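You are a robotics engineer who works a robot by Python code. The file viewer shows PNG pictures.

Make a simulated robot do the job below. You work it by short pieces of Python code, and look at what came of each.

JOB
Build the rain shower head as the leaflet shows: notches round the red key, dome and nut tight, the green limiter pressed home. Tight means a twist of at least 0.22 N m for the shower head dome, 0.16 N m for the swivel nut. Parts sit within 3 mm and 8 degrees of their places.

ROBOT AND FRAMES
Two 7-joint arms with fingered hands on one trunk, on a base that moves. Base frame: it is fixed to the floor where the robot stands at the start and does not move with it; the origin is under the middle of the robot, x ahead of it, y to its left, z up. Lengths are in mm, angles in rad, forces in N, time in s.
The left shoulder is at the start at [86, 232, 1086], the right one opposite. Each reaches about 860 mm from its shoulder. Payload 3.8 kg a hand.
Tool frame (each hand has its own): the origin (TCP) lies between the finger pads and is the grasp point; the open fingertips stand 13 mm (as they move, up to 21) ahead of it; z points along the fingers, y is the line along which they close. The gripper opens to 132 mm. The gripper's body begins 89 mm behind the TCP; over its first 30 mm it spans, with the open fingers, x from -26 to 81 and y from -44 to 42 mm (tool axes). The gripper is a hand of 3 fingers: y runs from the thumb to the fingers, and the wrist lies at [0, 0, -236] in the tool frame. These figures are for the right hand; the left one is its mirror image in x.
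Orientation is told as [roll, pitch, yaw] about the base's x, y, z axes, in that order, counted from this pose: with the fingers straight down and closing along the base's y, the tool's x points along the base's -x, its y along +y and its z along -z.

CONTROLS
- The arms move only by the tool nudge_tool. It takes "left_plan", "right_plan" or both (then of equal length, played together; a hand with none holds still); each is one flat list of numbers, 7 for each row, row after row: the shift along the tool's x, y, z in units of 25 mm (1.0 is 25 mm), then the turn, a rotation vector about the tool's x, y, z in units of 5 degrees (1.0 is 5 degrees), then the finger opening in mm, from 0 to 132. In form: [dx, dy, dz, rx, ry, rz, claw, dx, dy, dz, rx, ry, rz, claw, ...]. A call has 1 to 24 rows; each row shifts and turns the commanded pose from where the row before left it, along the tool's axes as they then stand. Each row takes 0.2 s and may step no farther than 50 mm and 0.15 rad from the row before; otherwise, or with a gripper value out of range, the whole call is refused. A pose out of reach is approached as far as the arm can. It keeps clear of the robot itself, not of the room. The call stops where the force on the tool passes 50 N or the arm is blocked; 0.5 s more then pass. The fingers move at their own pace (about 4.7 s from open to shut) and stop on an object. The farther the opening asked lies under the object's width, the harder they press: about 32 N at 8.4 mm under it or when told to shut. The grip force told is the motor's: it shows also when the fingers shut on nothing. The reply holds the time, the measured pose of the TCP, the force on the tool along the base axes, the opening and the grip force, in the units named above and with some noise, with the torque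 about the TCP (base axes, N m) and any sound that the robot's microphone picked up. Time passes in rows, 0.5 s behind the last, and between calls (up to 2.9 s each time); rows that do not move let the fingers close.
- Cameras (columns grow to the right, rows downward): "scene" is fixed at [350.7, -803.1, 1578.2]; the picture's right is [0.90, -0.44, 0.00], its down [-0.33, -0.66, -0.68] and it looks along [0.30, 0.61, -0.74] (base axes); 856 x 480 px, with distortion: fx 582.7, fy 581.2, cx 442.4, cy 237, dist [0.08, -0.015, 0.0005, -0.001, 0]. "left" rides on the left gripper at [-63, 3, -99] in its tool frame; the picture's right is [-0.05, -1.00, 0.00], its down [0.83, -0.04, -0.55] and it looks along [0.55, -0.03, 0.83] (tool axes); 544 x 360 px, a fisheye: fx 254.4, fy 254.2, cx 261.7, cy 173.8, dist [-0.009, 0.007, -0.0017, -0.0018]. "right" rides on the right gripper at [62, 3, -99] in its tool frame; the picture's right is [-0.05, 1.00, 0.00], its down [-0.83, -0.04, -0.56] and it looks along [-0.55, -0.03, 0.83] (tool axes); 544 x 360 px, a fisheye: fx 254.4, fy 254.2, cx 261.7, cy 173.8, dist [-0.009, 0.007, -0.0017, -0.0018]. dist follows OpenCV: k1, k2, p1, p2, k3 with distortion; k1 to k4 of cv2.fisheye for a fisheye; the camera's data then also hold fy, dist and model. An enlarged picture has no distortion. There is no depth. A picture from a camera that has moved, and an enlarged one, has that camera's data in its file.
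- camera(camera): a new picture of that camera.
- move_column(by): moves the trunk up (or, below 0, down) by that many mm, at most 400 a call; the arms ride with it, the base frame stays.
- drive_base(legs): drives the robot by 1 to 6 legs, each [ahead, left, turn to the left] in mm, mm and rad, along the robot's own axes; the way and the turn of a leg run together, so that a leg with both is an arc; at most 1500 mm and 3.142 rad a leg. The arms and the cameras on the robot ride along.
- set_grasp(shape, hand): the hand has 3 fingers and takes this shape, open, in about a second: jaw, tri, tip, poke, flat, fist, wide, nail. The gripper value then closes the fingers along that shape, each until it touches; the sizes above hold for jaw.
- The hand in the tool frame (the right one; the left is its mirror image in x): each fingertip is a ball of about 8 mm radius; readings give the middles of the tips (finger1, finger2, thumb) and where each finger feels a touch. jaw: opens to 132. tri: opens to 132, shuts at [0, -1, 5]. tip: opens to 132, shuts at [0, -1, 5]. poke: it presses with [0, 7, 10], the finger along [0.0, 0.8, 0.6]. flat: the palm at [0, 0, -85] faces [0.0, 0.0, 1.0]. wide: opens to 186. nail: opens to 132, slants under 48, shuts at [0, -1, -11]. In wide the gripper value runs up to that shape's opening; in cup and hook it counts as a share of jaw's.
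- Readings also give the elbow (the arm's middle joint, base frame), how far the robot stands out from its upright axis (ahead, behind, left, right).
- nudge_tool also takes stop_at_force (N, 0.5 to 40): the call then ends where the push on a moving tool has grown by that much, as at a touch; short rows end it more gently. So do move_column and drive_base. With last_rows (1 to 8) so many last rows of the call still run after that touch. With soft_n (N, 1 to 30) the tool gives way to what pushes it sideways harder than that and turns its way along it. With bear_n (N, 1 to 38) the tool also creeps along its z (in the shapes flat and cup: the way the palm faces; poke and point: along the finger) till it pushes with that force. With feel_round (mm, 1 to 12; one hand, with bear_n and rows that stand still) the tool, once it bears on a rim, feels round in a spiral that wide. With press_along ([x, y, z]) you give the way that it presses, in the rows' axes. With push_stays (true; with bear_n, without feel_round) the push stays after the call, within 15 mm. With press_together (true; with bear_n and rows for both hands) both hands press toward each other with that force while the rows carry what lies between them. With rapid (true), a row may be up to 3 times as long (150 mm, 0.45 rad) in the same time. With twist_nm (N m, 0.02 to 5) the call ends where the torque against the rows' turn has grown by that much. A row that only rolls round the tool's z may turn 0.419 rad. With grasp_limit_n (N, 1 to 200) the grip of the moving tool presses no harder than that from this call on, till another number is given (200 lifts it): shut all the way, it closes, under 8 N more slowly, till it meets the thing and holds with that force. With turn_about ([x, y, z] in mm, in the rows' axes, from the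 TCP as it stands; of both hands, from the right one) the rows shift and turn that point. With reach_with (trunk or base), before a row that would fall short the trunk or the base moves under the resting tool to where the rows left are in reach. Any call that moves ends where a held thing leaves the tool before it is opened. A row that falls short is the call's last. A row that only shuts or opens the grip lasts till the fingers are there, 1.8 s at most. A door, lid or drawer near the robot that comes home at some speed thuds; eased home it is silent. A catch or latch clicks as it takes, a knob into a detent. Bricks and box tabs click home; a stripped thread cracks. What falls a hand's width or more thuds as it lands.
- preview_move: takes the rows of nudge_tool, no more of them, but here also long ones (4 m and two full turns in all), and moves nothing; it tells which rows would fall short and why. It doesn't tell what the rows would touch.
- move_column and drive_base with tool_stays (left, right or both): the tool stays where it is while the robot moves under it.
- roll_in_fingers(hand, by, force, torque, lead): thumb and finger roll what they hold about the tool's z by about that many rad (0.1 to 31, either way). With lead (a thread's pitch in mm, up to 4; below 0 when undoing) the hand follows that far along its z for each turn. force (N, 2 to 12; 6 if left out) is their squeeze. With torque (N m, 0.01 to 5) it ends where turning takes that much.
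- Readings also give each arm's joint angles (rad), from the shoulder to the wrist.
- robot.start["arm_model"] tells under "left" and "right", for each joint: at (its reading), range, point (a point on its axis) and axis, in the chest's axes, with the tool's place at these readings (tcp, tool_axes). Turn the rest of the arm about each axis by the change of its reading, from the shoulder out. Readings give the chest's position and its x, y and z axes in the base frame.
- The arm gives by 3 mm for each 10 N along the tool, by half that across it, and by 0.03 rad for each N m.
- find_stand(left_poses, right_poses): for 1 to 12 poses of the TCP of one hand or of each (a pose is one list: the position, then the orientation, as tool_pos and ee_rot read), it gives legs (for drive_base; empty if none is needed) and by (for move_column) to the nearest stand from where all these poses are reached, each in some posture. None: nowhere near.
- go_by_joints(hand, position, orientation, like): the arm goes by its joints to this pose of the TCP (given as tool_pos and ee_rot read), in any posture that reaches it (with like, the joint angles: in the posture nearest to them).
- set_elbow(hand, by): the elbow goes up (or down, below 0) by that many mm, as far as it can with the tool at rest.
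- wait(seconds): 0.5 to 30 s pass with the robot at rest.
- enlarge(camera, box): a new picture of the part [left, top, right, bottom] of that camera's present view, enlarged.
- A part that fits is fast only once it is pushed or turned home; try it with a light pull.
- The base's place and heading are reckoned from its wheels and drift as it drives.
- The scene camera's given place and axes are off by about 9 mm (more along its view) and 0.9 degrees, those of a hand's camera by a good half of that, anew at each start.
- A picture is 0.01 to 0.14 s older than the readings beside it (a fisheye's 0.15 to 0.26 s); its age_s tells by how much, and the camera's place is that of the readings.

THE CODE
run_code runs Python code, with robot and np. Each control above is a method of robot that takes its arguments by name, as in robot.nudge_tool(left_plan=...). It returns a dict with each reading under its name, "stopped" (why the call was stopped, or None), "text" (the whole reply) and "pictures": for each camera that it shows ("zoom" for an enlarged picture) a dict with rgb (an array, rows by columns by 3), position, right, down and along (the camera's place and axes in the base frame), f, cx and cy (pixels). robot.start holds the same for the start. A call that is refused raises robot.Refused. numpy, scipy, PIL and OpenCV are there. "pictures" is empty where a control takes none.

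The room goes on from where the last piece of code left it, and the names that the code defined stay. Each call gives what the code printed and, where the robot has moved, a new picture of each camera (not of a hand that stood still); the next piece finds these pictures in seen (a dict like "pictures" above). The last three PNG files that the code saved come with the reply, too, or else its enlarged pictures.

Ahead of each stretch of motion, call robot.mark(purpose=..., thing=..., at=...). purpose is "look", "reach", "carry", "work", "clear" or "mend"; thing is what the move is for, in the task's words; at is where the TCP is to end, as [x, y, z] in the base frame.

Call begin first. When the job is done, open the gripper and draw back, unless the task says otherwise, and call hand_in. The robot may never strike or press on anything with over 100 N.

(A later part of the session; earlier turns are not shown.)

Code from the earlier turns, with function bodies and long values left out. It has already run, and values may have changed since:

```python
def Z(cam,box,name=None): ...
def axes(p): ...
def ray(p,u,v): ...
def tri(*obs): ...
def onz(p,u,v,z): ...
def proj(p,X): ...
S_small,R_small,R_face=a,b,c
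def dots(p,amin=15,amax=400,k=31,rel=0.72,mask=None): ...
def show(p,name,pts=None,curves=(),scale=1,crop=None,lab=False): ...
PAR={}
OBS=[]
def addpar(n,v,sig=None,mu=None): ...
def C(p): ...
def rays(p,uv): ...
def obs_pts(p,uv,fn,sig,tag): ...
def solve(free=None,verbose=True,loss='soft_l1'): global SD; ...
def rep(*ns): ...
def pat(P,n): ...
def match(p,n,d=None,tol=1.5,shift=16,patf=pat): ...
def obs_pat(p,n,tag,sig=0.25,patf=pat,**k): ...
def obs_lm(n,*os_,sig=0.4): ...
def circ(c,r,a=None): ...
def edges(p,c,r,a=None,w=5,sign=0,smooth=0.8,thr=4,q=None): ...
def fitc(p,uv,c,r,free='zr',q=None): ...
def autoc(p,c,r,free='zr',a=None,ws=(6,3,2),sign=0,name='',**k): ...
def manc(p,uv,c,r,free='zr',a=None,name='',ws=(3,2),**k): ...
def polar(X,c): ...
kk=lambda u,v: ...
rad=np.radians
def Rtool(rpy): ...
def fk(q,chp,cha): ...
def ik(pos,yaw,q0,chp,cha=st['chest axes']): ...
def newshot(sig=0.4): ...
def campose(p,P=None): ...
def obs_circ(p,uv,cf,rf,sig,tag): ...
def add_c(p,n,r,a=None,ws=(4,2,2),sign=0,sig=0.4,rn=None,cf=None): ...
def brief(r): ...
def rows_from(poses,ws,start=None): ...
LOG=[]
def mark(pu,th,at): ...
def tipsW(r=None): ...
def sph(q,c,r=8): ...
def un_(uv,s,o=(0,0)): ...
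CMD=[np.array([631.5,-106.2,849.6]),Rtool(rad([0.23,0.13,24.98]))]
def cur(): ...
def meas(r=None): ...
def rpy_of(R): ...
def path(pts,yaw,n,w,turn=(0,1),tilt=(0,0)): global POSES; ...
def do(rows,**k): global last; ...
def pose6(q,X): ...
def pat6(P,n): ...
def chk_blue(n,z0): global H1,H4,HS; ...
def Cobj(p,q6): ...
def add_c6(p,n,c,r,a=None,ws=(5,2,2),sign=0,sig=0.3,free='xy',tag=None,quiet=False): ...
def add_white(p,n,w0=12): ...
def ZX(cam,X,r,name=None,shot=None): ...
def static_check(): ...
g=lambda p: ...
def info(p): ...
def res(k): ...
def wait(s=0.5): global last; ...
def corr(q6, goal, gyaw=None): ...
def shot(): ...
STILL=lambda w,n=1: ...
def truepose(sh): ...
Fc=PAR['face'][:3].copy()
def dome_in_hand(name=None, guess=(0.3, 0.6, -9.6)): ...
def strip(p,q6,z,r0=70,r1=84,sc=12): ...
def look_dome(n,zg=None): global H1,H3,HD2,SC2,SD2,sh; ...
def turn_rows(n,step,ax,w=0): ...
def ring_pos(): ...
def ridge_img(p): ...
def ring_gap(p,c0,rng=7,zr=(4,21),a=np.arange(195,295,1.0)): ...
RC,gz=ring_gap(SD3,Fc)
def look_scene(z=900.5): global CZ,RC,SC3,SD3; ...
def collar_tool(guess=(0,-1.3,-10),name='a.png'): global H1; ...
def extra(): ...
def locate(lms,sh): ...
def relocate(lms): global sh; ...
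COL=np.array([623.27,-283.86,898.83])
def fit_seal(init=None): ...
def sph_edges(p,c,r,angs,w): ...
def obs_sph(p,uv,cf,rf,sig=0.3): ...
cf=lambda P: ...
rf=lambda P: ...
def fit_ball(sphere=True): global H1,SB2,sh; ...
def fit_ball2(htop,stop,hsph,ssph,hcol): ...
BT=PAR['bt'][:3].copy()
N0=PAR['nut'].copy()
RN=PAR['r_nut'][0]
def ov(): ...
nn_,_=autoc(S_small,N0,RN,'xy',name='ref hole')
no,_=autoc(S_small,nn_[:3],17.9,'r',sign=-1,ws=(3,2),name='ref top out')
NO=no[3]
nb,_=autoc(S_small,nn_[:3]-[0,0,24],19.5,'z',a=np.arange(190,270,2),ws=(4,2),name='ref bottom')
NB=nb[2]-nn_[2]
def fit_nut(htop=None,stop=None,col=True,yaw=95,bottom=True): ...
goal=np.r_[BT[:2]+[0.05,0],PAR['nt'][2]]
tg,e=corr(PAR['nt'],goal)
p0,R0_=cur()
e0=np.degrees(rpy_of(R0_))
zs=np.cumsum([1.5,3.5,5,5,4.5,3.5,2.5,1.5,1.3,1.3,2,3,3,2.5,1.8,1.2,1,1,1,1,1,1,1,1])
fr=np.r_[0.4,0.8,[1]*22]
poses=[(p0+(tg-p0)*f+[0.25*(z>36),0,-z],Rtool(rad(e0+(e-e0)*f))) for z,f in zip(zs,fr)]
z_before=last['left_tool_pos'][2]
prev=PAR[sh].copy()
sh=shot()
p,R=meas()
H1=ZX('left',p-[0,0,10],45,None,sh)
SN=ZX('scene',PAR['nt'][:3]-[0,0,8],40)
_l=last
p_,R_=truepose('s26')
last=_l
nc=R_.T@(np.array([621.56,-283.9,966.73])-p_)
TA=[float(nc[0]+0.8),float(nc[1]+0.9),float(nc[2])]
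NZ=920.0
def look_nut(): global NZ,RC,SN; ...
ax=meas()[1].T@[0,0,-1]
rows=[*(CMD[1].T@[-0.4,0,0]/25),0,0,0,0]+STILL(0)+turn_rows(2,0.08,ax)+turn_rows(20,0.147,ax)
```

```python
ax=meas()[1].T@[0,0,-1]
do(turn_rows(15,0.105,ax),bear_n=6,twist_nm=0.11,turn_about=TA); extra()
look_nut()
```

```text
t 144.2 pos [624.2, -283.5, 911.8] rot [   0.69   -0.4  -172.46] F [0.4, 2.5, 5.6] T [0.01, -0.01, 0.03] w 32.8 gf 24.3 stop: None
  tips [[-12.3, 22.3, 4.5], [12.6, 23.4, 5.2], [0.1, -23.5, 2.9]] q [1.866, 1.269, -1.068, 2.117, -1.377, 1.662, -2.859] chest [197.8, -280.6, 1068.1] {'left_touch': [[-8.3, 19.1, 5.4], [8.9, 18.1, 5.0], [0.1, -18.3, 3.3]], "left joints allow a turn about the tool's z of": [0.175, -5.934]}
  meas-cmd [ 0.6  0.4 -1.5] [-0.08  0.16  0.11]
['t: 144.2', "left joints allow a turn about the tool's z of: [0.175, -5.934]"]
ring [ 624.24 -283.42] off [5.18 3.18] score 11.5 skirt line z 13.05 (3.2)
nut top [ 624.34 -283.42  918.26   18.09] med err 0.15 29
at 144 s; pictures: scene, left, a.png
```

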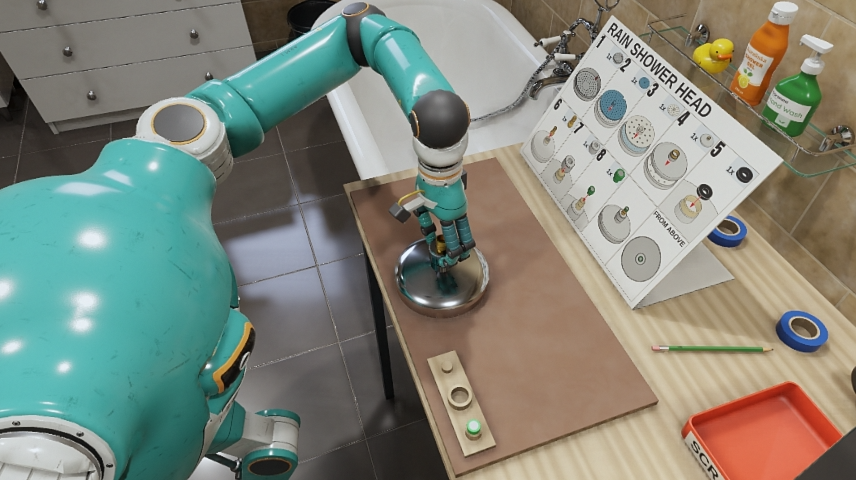

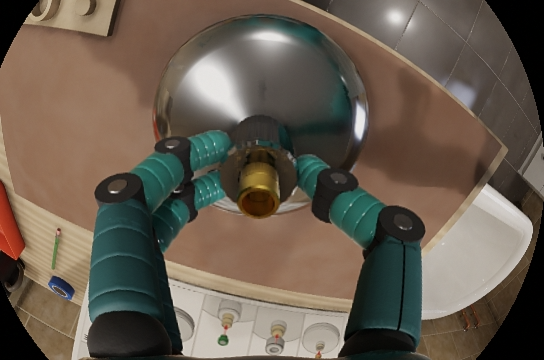

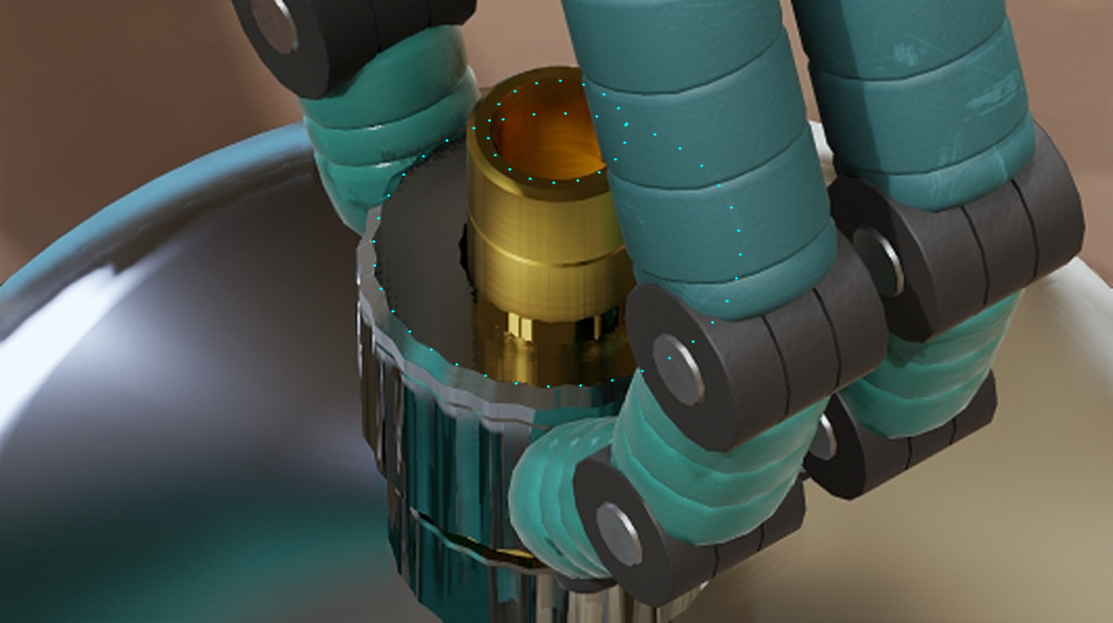

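```python
mark('reach','swivel nut',CMD[0])
rows=[*(CMD[1].T@[0.05,0.35,1.6]/25),0,0,0,46]+STILL(46)
for s in [0.15,0.33]+[0.415]*11+[0.38,0.22,0.06]: rows+=[0,0,0,0,0,-np.degrees(s)/5,48]
rows+=STILL(48,1)
do(rows,turn_about=TA)
p,R=meas(); H1=ZX('left',p-[0,0,5],45)
y,_=autoc(H1,p+R@nc,NO,'xy',ws=(12,5,2),a=np.degrees(last['left_ee_rot'][2])+np.r_[40:130:2,230:320:2],name='nut'); print('in tool',R.T@(y[:3]-p),nc)
show(H1,'b.png',curves=[proj(C(H1),circ(y[:3],NO,np.arange(0,360,10)))],scale=1.5)
look_nut()
```

```text
t 148.0 pos [624.9, -282.8, 911.6] rot [  1.2   -0.29 153.95] F [-0.9, -0.4, 0.1] T [-0.01, 0.01, -0.01] w 49.1 gf 0.0 stop: None
  tips [[-11.9, 31.9, 4.9], [12.1, 32.1, 5.2], [-0.4, -33.5, 4.2]] q [2.122, 1.328, -1.405, 2.119, -1.306, 1.48, 2.791] chest [197.1, -280.2, 1068.3] {"left joints allow a turn about the tool's z of": [5.76, -0.175]}
  meas-cmd [ 0.65  0.35 -1.8 ] [-0.23  0.47 -0.46]
nut [ 624.   -282.91  917.25   18.09] med err 0.15 60
in tool [-0.78  0.61 -5.64] [-0.59  1.31 -5.62]
ring [ 624.24 -283.42] off [5.18 3.18] score 11.9 skirt line z 13.00 (3.6)
nut top [ 624.34 -283.42  918.29   18.09] med err 0.15 20
at 148 s; pictures: scene, left, b.png, a.png
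```

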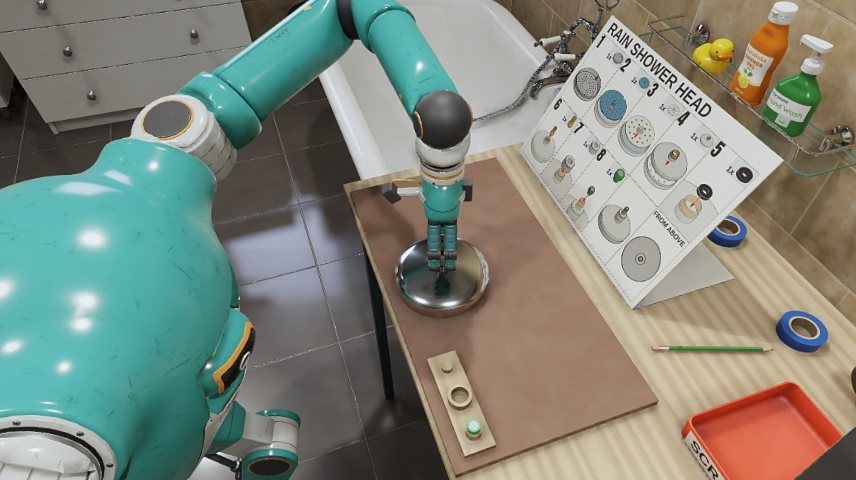

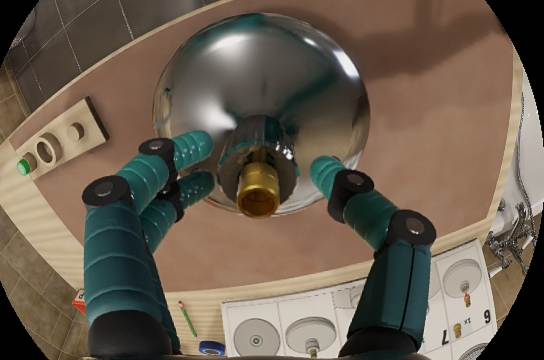

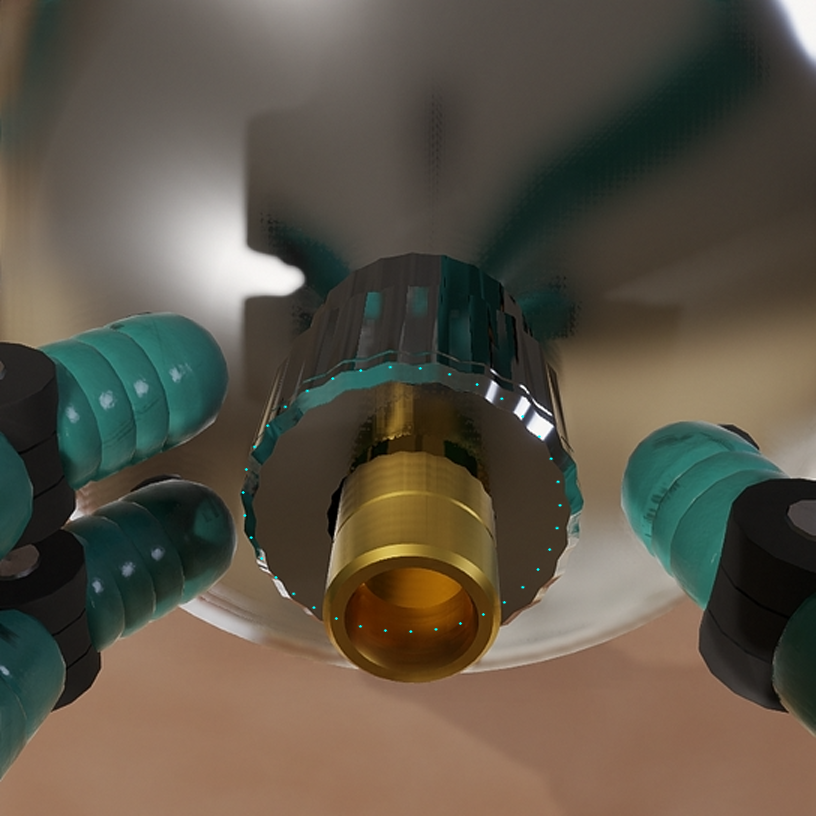

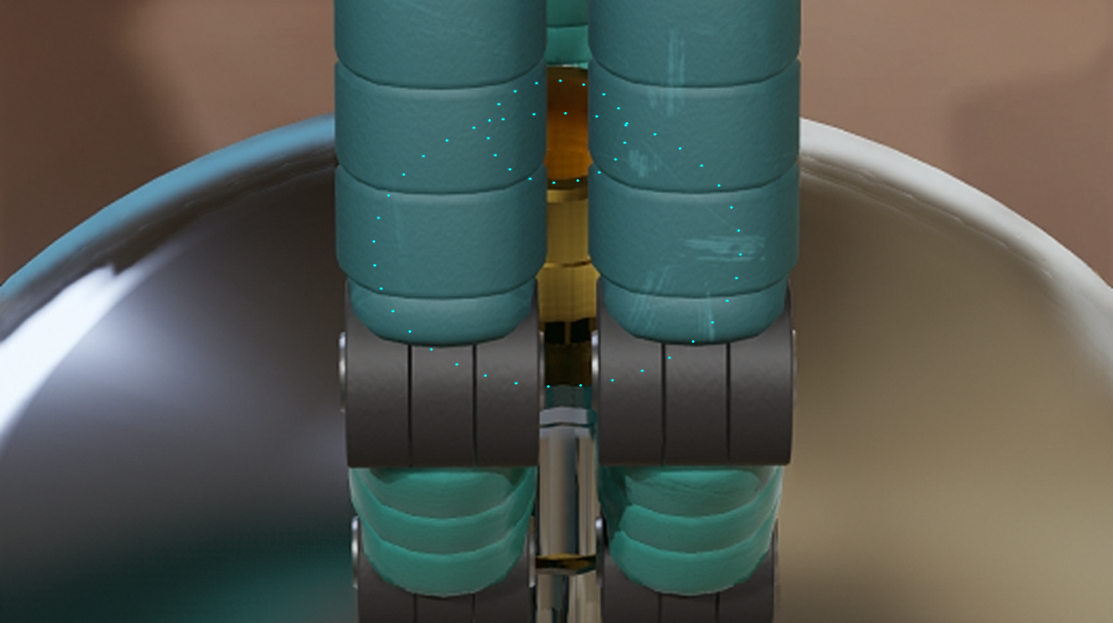

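```python
p0,R0_=cur(); e0=rpy_of(R0_)
rows=rows_from([(p0+R0_@[-0.6,-1.5,-1.0],Rtool([e0[0]*0.4,e0[1]*0.4,e0[2]]))],[42])+STILL(0,1)
mark('reach','swivel nut',p0+R0_@[-0.6,-1.5,-1.0])
do(rows)
mark('work','swivel nut',CMD[0]-[0,0,1.3])
for i in range(3):
    ax=meas()[1].T@[0,0,-1]
    do(turn_rows(24,0.078,ax),bear_n=7,twist_nm=0.12 if i==0 else 0.10,turn_about=TA); extra()
    if last['stopped'] or last['left_torque'][2]>0.10: break
look_nut()
```

```text
t 149.7 pos [624.9, -280.8, 912.1] rot [  0.69  -0.23 153.95] F [-0.1, -2.7, 0.1] T [-0.02, 0.03, 0.03] w 31.5 gf 23.9 stop: None
  tips [[-12.4, 24.0, 5.2], [12.0, 24.7, 4.8], [0.4, -22.8, 3.0]] q [2.124, 1.328, -1.405, 2.121, -1.306, 1.489, 2.794] chest [197.1, -280.4, 1068.2] {'left_touch': [[-8.8, 20.7, 5.4], [8.8, 20.8, 4.7], [0.2, -17.5, 4.0]], "left joints allow a turn about the tool's z of": [5.76, -0.175]}
  meas-cmd [ 0.54  0.73 -2.28] [-0.23  0.38 -0.46]
t 155.0 pos [625.7, -285.2, 911.2] rot [ 0.46 -0.29 46.7 ] F [0.0, -1.4, 6.3] T [0.01, 0.03, 0.07] w 31.1 gf 24.1 stop: None
  tips [[-11.9, 24.1, 5.3], [11.4, 24.4, 5.9], [0.6, -24.0, 3.3]] q [1.988, 1.278, -1.23, 2.1, -1.353, 1.599, 0.951] chest [196.8, -280.4, 1068.3] {'left_touch': [[-9.3, 18.9, 5.3], [9.4, 20.2, 4.9], [-0.3, -16.9, 3.6]], "left joints allow a turn about the tool's z of": [4.014, -2.094]}
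  meas-cmd [ 1.34 -3.67 -3.18] [-0.34  0.18 -0.46]
['t: 155.0', "left joints allow a turn about the tool's z of: [4.014, -2.094]"]
t 160.1 pos [623.7, -285.8, 910.2] rot [  0.69  -0.17 -60.39] F [0.5, -1.8, 7.9] T [0.01, 0.0, 0.07] w 31.4 gf 23.5 stop: None
  tips [[-11.9, 24.1, 5.3], [11.4, 24.4, 5.9], [0.6, -24.0, 3.3]] q [1.866, 1.248, -1.072, 2.122, -1.398, 1.676, -0.878] chest [196.9, -280.5, 1068.3] {'left_touch': [[-9.0, 19.4, 4.5], [9.6, 20.0, 5.1], [0.3, -16.7, 3.9]], "left joints allow a turn about the tool's z of": [2.094, -3.84]}
  meas-cmd [-2.  -0.6 -1. ] [ 0.21 -0.14  0.17]
['t: 160.1', "left joints allow a turn about the tool's z of: [2.094, -3.84]"]
t 165.3 pos [623.7, -280.8, 910.1] rot [   0.92   -0.29 -167.7 ] F [-1.6, -2.0, 9.1] T [0.04, -0.01, 0.01] w 31.4 gf 24.4 stop: None
  tips [[-11.8, 24.4, 5.2], [11.4, 24.4, 5.9], [-0.5, -23.3, 2.4]] q [1.749, 1.23, -0.925, 2.124, -1.421, 1.738, -2.759] chest [197.6, -280.4, 1069.5] {'left_touch': [[-8.8, 19.9, 5.4], [9.1, 20.5, 4.8], [-0.7, -17.0, 3.7]], "left joints allow a turn about the tool's z of": [0.175, -5.76]}
  meas-cmd [ 0.   5.  -0.1] [-0.25  0.06 -0.06]
['t: 165.3', "left joints allow a turn about the tool's z of: [0.175, -5.76]"]
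ring [ 624.32 -282.92] off [5.26 3.68] score 11.3 skirt line z 13.00 (3.2)
nut top [ 624.42 -282.92  916.86   18.09] med err 0.12 30
at 165 s; pictures: scene, left, a.png
```

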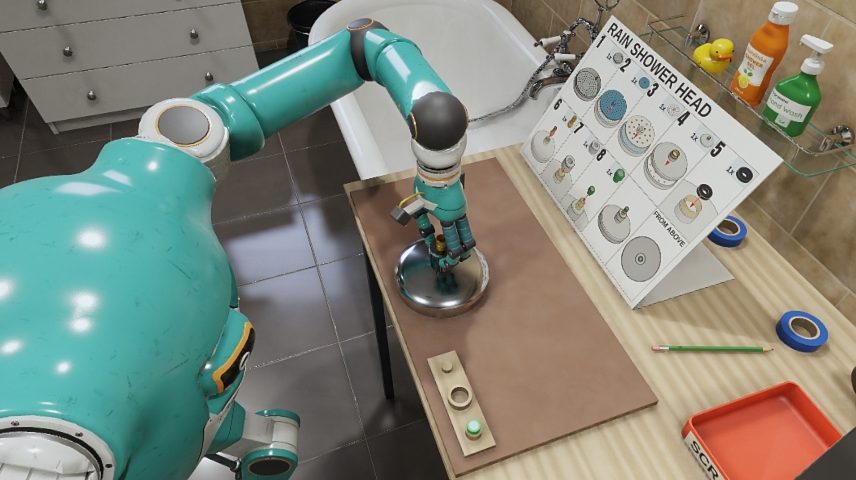

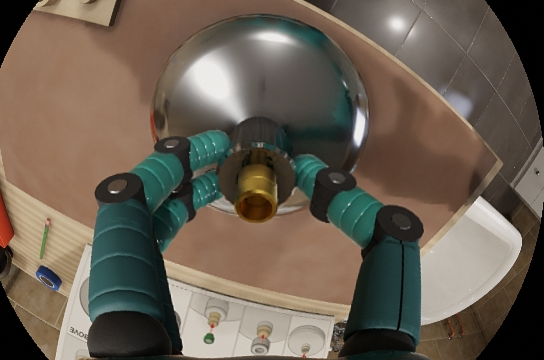

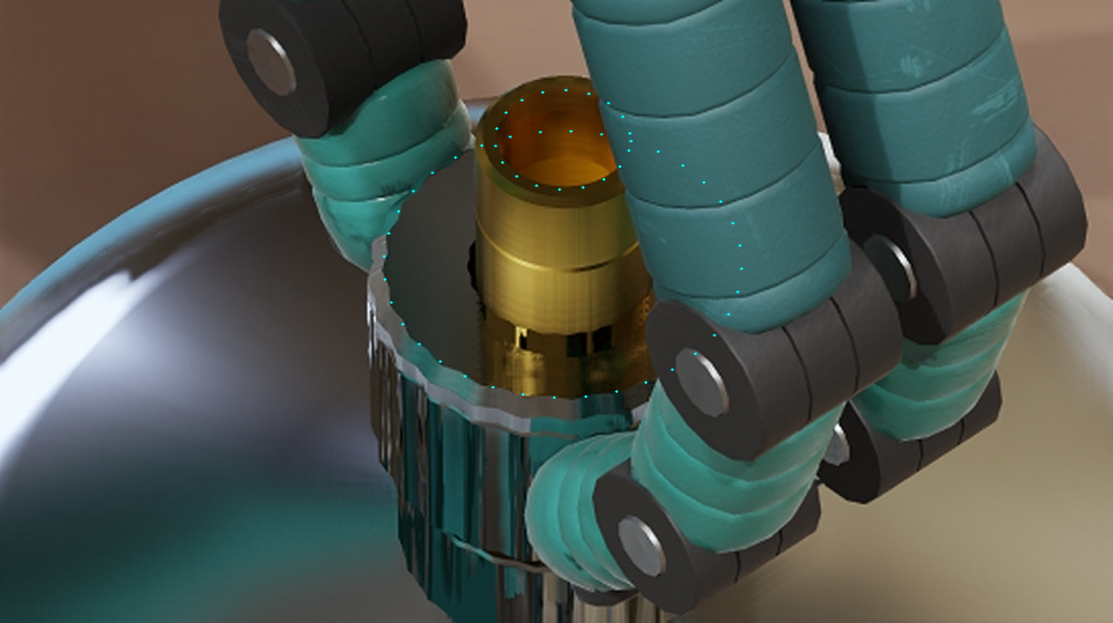

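```python
mark('reach','swivel nut',CMD[0])
rows=[*(CMD[1].T@[-0.2,-0.3,2.6]/25),0,0,0,46]+STILL(46)
for s in [0.15,0.33]+[0.415]*11+[0.35,0.17]: rows+=[0,0,0,0,0,-np.degrees(s)/5,48]
rows+=[-0.4/25,-0.7/25,0,0,0,-0.5,44]+STILL(0,1)
do(rows,turn_about=TA)
mark('work','swivel nut',CMD[0]-[0,0,0.6])
for i in range(3):
    ax=meas()[1].T@[0,0,-1]
    do(turn_rows(24,0.065,ax),bear_n=7,twist_nm=0.12 if i==0 else 0.10,turn_about=TA); extra()
    if last['stopped'] or last['left_torque'][2]>0.10: break
look_nut()
```

```text
t 170.2 pos [625.2, -280.2, 908.3] rot [  0.57   0.46 153.32] F [0.0, -1.4, 0.4] T [-0.03, 0.0, -0.05] w 32.4 gf 24.3 stop: None
  tips [[-11.9, 24.7, 4.6], [12.1, 24.9, 4.8], [-0.5, -22.4, 3.9]] q [1.937, 1.297, -1.182, 2.126, -1.37, 1.595, 2.817] chest [197.6, -280.1, 1069.0] {'left_touch': [[-8.9, 19.4, 4.2], [9.3, 20.1, 4.5], [0.1, -17.2, 4.4]], "left joints allow a turn about the tool's z of": [5.76, -0.175]}
  meas-cmd [ 1.71  0.09 -4.39] [ 0.24 -0.24 -0.33]
t 175.5 pos [627.8, -284.8, 906.1] rot [ 0.74  0.8  64.34] F [1.1, -1.7, 8.3] T [0.0, 0.03, 0.05] w 32.3 gf 23.9 stop: None
  tips [[-11.8, 24.0, 4.4], [12.7, 24.5, 4.8], [0.1, -21.9, 3.1]] q [1.843, 1.255, -1.065, 2.096, -1.388, 1.663, 1.264] chest [197.1, -280.0, 1069.1] {'left_touch': [[-9.1, 20.3, 5.0], [9.6, 19.0, 4.9], [0.7, -16.8, 3.2]], "left joints allow a turn about the tool's z of": [4.189, -1.745]}
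  meas-cmd [ 4.31 -4.51 -6.59] [0.   0.06 0.07]
['t: 175.5', "left joints allow a turn about the tool's z of: [4.189, -1.745]"]
t 180.6 pos [624.4, -285.3, 906.6] rot [  1.09   0.57 -24.75] F [-1.3, -1.6, 7.8] T [0.03, 0.02, 0.0] w 32.3 gf 24.1 stop: None
  tips [[-11.8, 24.0, 4.4], [12.7, 24.5, 4.8], [0.1, -21.9, 3.1]] q [1.778, 1.197, -0.974, 2.098, -1.428, 1.756, -0.253] chest [196.7, -281.9, 1069.0] {'left_touch': [[-9.2, 18.2, 5.4], [8.8, 19.4, 4.8], [0.0, -17.8, 2.7]], "left joints allow a turn about the tool's z of": [2.618, -3.316]}
  meas-cmd [-3.4 -0.5  0.5] [ 0.22 -0.35  0.28]
['t: 180.6', "left joints allow a turn about the tool's z of: [2.618, -3.316]"]
t 185.8 pos [623.8, -282.0, 905.8] rot [   0.97    0.34 -114.02] F [-1.3, -0.2, 6.3] T [-0.02, 0.03, 0.01] w 32.0 gf 24.3 stop: None
  tips [[-12.6, 22.3, 5.1], [12.7, 24.5, 4.8], [-0.6, -23.5, 4.7]] q [1.705, 1.189, -0.876, 2.133, -1.464, 1.791, -1.798] chest [196.8, -281.8, 1069.0] {'left_touch': [[-9.0, 18.9, 4.6], [9.0, 19.0, 5.4], [0.5, -17.8, 4.4]], "left joints allow a turn about the tool's z of": [1.222, -4.712]}
  meas-cmd [-0.6  3.3 -0.8] [-0.16  0.2   0.12]
['t: 185.8', "left joints allow a turn about the tool's z of: [1.222, -4.712]"]
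ring [ 624.32 -282.66] off [5.26 3.94] score 11.3 skirt line z 13.05 (3.1)
nut top [ 624.42 -282.66  915.78   18.09] med err 0.12 30
at 186 s; pictures: scene, left, a.png
```

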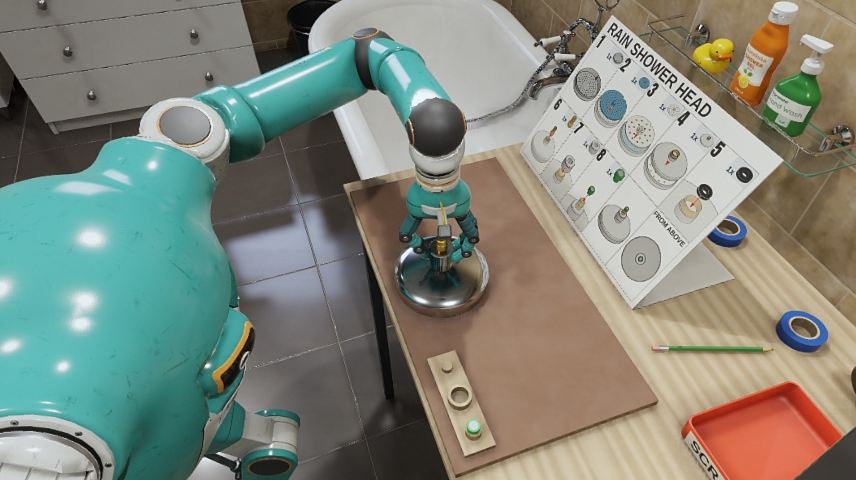

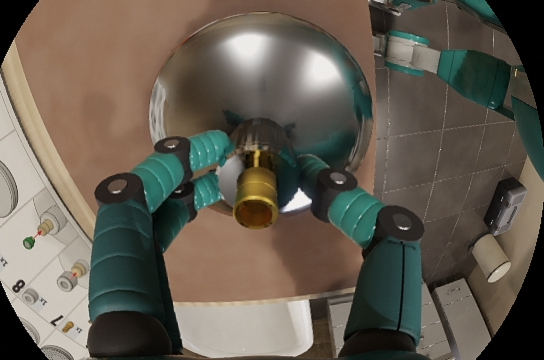

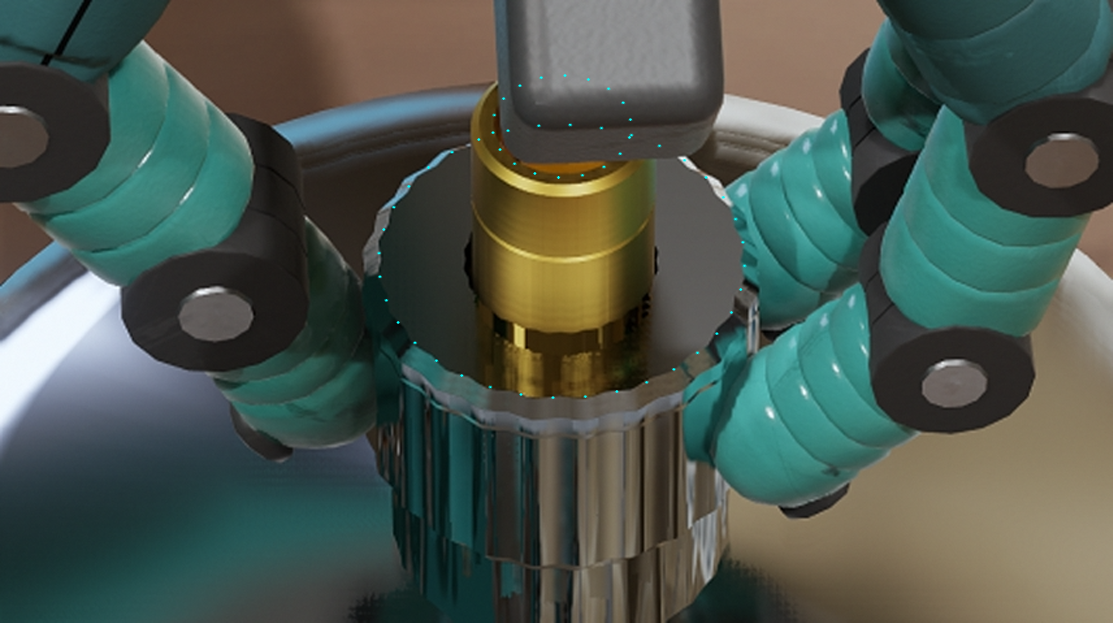

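```python
ax=meas()[1].T@[0,0,-1]
do(turn_rows(18,0.058,ax),bear_n=7,twist_nm=0.11,turn_about=TA); extra()
look_nut()
```

```text
t 189.9 pos [623.9, -281.3, 906.7] rot [   0.97    0.34 -174.29] F [-0.5, -0.8, 8.9] T [0.0, 0.02, 0.03] w 31.9 gf 23.8 stop: None
  tips [[-11.9, 23.7, 5.4], [12.7, 24.5, 4.8], [-0.6, -23.5, 4.7]] q [1.656, 1.182, -0.817, 2.128, -1.47, 1.81, -2.862] chest [196.8, -281.9, 1069.0] {'left_touch': [[-8.5, 19.9, 5.2], [9.1, 18.9, 5.0], [0.2, -17.3, 3.9]], "left joints allow a turn about the tool's z of": [0.0, -5.76]}
  meas-cmd [0.1 0.7 0.9] [ 0.    0.   -0.46]
['t: 189.9', "left joints allow a turn about the tool's z of: [0.0, -5.76]"]
ring [ 624.4  -282.58] off [5.34 4.02] score 11.6 skirt line z 13.05 (3.2)
nut top [ 624.5  -282.58  915.46   18.09] med err 0.12 25
at 190 s; pictures: scene, left, a.png
```

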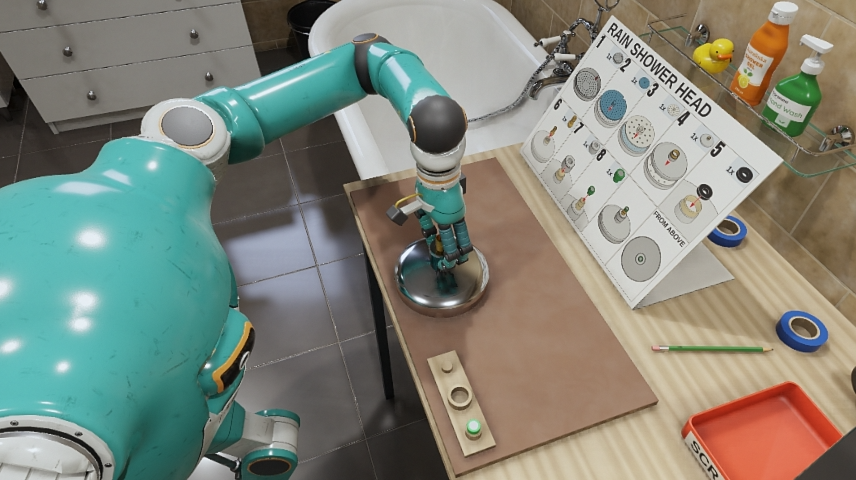

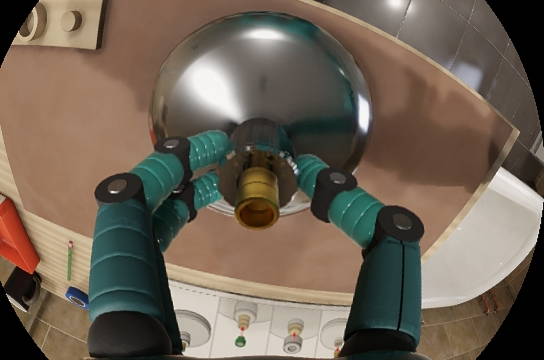

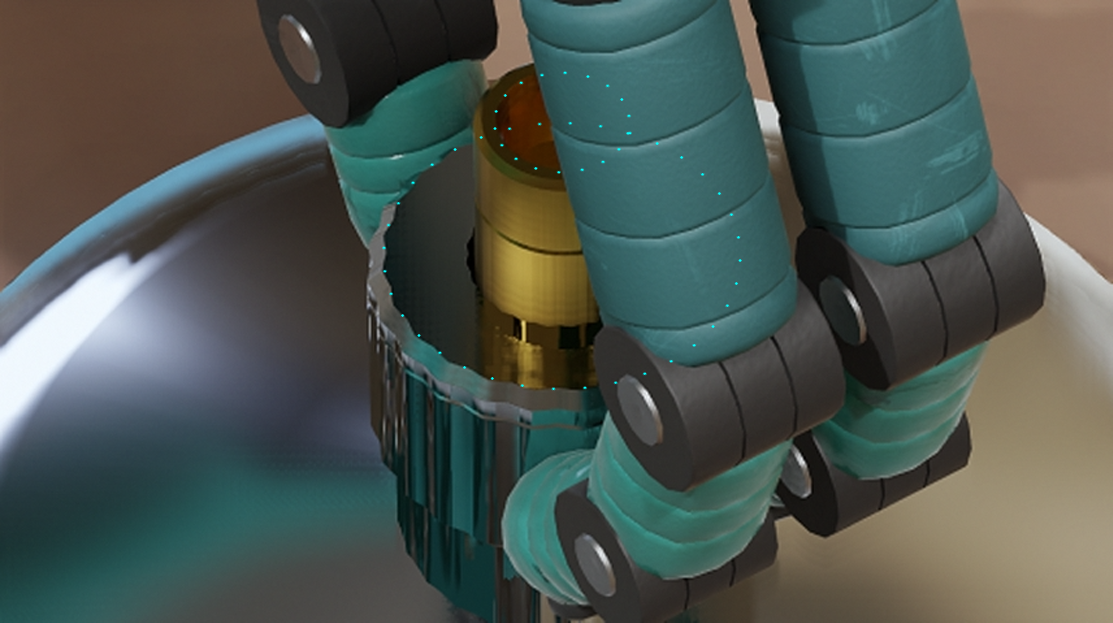

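```python
mark('reach','swivel nut',CMD[0]+[0,0,2])
rows=[*(CMD[1].T@[-0.1,-0.1,2.8]/25),0,0,0,46]+STILL(46)+[0,0,-2.5/25,0,0,-1.6,48]
for s in [0.33]+[0.415]*11+[0.35,0.17]: rows+=[0,0,0,0,0,-np.degrees(s)/5,48]
rows+=[-0.3/25,-0.5/25,0,0,0,-0.5,44]+STILL(0,1)
do(rows,turn_about=TA)
mark('work','swivel nut',CMD[0]-[0,0,0.6])
for i in range(3):
    ax=meas()[1].T@[0,0,-1]
    do(turn_rows(24,0.065,ax),bear_n=7,twist_nm=0.12 if i==0 else 0.11,turn_about=TA); extra()
    if last['stopped'] or last['left_torque'][2]>0.10: break
look_nut()
```

```text
t 194.9 pos [625.1, -281.2, 906.5] rot [ -0.06   0.86 146.56] F [-1.2, -1.4, 0.5] T [-0.03, 0.02, 0.01] w 31.8 gf 23.8 stop: None
  tips [[-11.9, 23.7, 5.4], [11.6, 24.9, 5.1], [0.1, -23.5, 3.0]] q [1.857, 1.274, -1.084, 2.133, -1.403, 1.648, 2.714] chest [197.0, -280.1, 1070.0] {'left_touch': [[-8.6, 18.6, 5.0], [10.3, 21.1, 5.2], [1.1, -18.0, 2.4]], "left joints allow a turn about the tool's z of": [5.76, -0.175]}
  meas-cmd [ 1.27 -0.42 -5.49] [ 0.51 -0.31  0.11]
t 200.2 pos [627.5, -284.1, 906.0] rot [ 0.11  1.43 57.3 ] F [0.8, 0.0, 5.7] T [-0.02, 0.03, 0.02] w 31.8 gf 23.9 stop: None
  tips [[-11.9, 23.7, 5.4], [11.9, 23.3, 5.0], [0.2, -23.3, 4.3]] q [1.77, 1.241, -0.977, 2.103, -1.412, 1.698, 1.143] chest [196.9, -280.0, 1070.0] {'left_touch': [[-8.8, 19.2, 6.0], [9.8, 20.1, 5.0], [0.7, -16.8, 3.7]], "left joints allow a turn about the tool's z of": [4.189, -1.745]}
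  meas-cmd [ 3.67 -3.32 -5.99] [0.12 0.15 0.22]
['t: 200.2', "left joints allow a turn about the tool's z of: [4.189, -1.745]"]
t 204.2 pos [625.8, -286.3, 907.0] rot [ 0.    1.2  -2.06] F [-0.8, -0.5, 0.9] T [0.05, 0.0, 0.04] w 31.5 gf 23.7 stop: stopped in row 17 (left hand): the torque grew by the amount asked; the commanded pose is now the measured one
  tips [[-12.4, 22.5, 5.8], [11.9, 23.3, 5.0], [0.2, -23.3, 4.3]] q [1.735, 1.197, -0.923, 2.089, -1.426, 1.759, 0.122] chest [196.8, -279.9, 1070.0] {'left_touch': [[-9.1, 19.0, 5.5], [9.9, 19.9, 5.3], [0.8, -16.4, 4.2]], "left joints allow a turn about the tool's z of": [3.142, -2.793], 'stopped in row 17 (left hand)': 'the torque grew by the amount asked; the commanded pose is now the measured one'}
  meas-cmd [-1.7 -2.2  1. ] [-0.18 -0.19 30.03]
['t: 204.2', "left joints allow a turn about the tool's z of: [3.142, -2.793]", 'stopped in row 17 (left hand): the torque grew by the amount asked; the commanded pose is now the measured one']
ring [ 624.32 -282.42] off [5.26 4.18] score 11.4 skirt line z 13.05 (3.1)
nut top [ 624.42 -282.42  914.98   18.09] med err 0.10 21
at 204 s; pictures: scene, left, a.png
```

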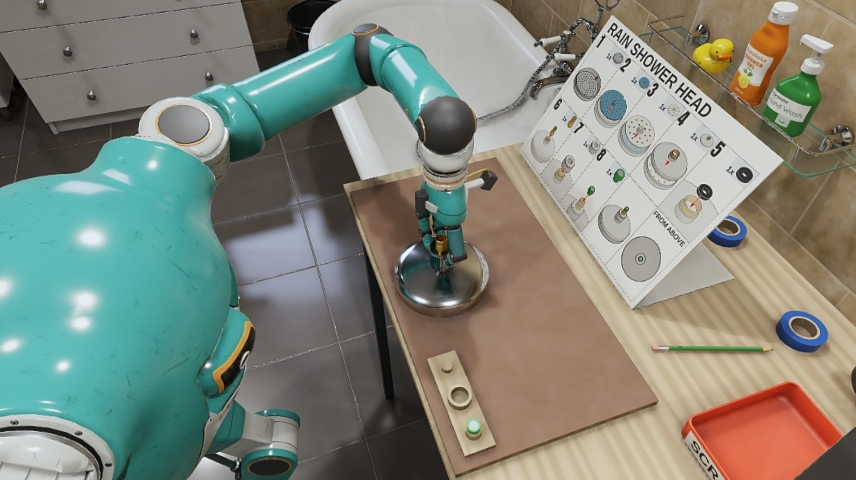

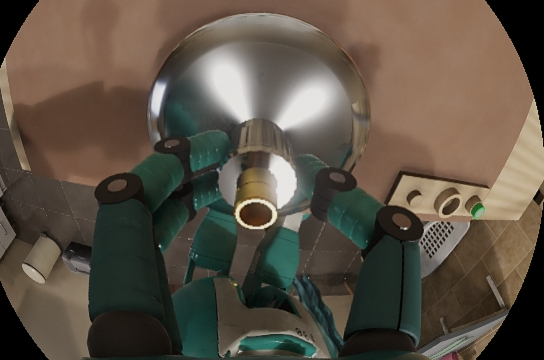

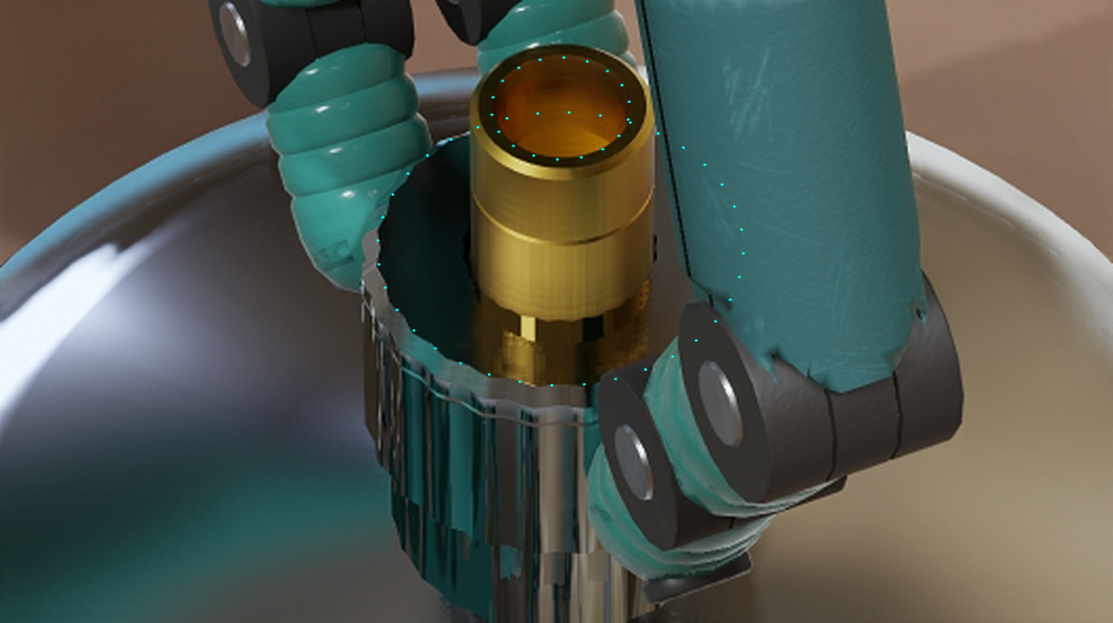

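```python
ax=meas()[1].T@[0,0,-1]
mark('work','swivel nut',CMD[0])
do(STILL(0,3)+turn_rows(7,0.016,ax)+STILL(0,2),bear_n=13,twist_nm=0.24,turn_about=TA); extra()
look_nut()
```

```text
t 207.6 pos [626.1, -284.7, 904.5] rot [ 0.    1.26 -8.19] F [1.7, 0.3, 14.0] T [0.12, 0.0, 0.24] w 32.7 gf 23.3 stop: None
  tips [[-11.8, 24.2, 4.7], [11.9, 23.3, 5.0], [0.3, -22.6, 3.6]] q [1.728, 1.19, -0.918, 2.084, -1.431, 1.766, 0.016] chest [196.5, -281.1, 1070.6] {'left_mean force': [0.47, 0.36, 12.9], 'left_touch': [[-9.1, 18.2, 4.9], [9.4, 20.2, 5.4], [0.8, -17.2, 4.0]], 'right_mean force': [-0.15, -0.13, -0.3], "left joints allow a turn about the tool's z of": [2.967, -2.967]}
  meas-cmd [ 0.3  1.6 -2.5] [0.01 0.06 0.29]
['t: 207.6', "left joints allow a turn about the tool's z of: [2.967, -2.967]"]
ring [ 624.4 -282.5] off [5.34 4.1 ] score 11.4 skirt line z 12.95 (3.4)
nut top [ 624.5  -282.5   914.95   18.09] med err 0.13 22
at 208 s; pictures: scene, left, a.png
```

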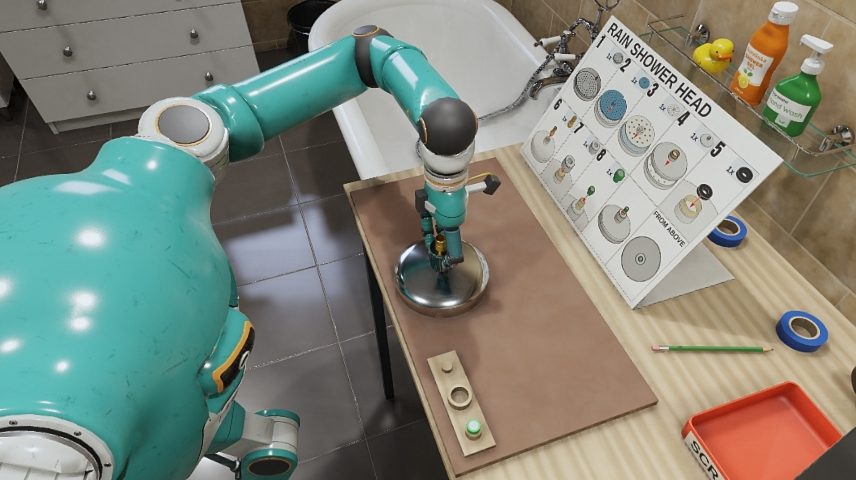

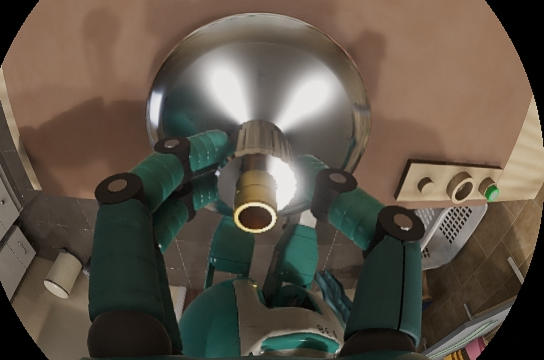

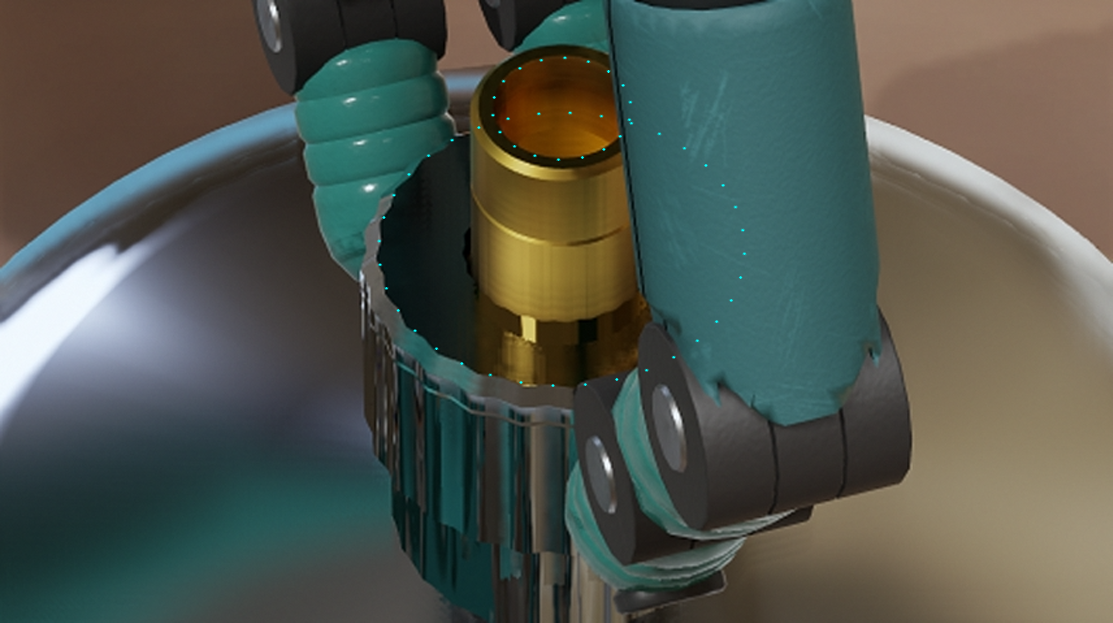

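```python
wait(); wait()
LI=PAR['lim'].copy()
SL=ZX('scene',LI-[0,0,8],22); li,_=autoc(SL,LI,6,'xy',name='lim')
h1,_=autoc(SL,li[:3]-[0,0,9.5],11,'r',name='holder r',a=np.r_[-45:-25:2,135:155:2],ws=(8,3))
h2,_=autoc(SL,li[:3]-[0,0,9.5],h1[3],'z',name='holder top',a=np.arange(200,275,3),ws=(10,3))
l2,_=autoc(SL,li[:3],8.4,'r',name='lim top edge',a=np.arange(200,275,3),ws=(4,2))
show(SL,'a.png',curves=[proj(C(SL),circ(y[:3],y[3],np.arange(0,360,10))) for y in (li,h2,l2)],scale=1.4)
Z('scene',[560,160,640,235],'b.png')
HL=ZX('left',LI-[0,0,6],20,'c.png')
```

```text
t 208.1 pos [626.1, -284.7, 904.5] rot [ 0.    1.26 -8.19] F [1.6, 0.2, 12.8] T [0.1, 0.01, 0.2] w 32.7 gf 24.1 stop: None
  tips [[-11.8, 24.2, 4.7], [11.9, 23.3, 5.0], [0.3, -22.6, 3.6]] q [1.728, 1.19, -0.918, 2.086, -1.431, 1.766, 0.016] chest [196.5, -281.1, 1070.6] {'left_mean force': [1.43, 0.31, 13.23], 'left_touch': [[-9.0, 18.8, 4.7], [9.9, 20.1, 4.9], [1.2, -17.1, 3.4]], 'right_mean force': [0.29, 0.05, -0.61]}
  meas-cmd [0. 0. 0.] [0. 0. 0.]
t 208.7 pos [626.1, -284.7, 904.5] rot [ 0.    1.26 -8.19] F [1.1, -0.1, 12.7] T [0.11, 0.02, 0.23] w 32.7 gf 23.7 stop: None
  tips [[-11.8, 24.2, 4.7], [11.9, 23.3, 5.0], [0.3, -22.6, 3.6]] q [1.728, 1.19, -0.918, 2.086, -1.431, 1.766, 0.016] chest [196.5, -281.1, 1070.6] {'left_mean force': [1.05, 0.42, 13.68], 'left_touch': [[-8.4, 18.5, 5.4], [9.6, 19.6, 5.5], [1.2, -17.0, 3.6]], 'right_mean force': [-0.09, 0.5, -0.05]}
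  meas-cmd [0. 0. 0.] [0. 0. 0.]
lim [ 542.   -533.49  860.68    6.  ] med err 0.02 72
holder r [ 542.   -533.49  851.18   11.34] med err 0.04 11
holder top [ 542.   -533.49  852.01   11.34] med err 0.10 25
lim top edge [ 542.   -533.49  860.68    8.43] med err 0.00 25
at 209 s; pictures: scene, a.png, b.png, c.png
```

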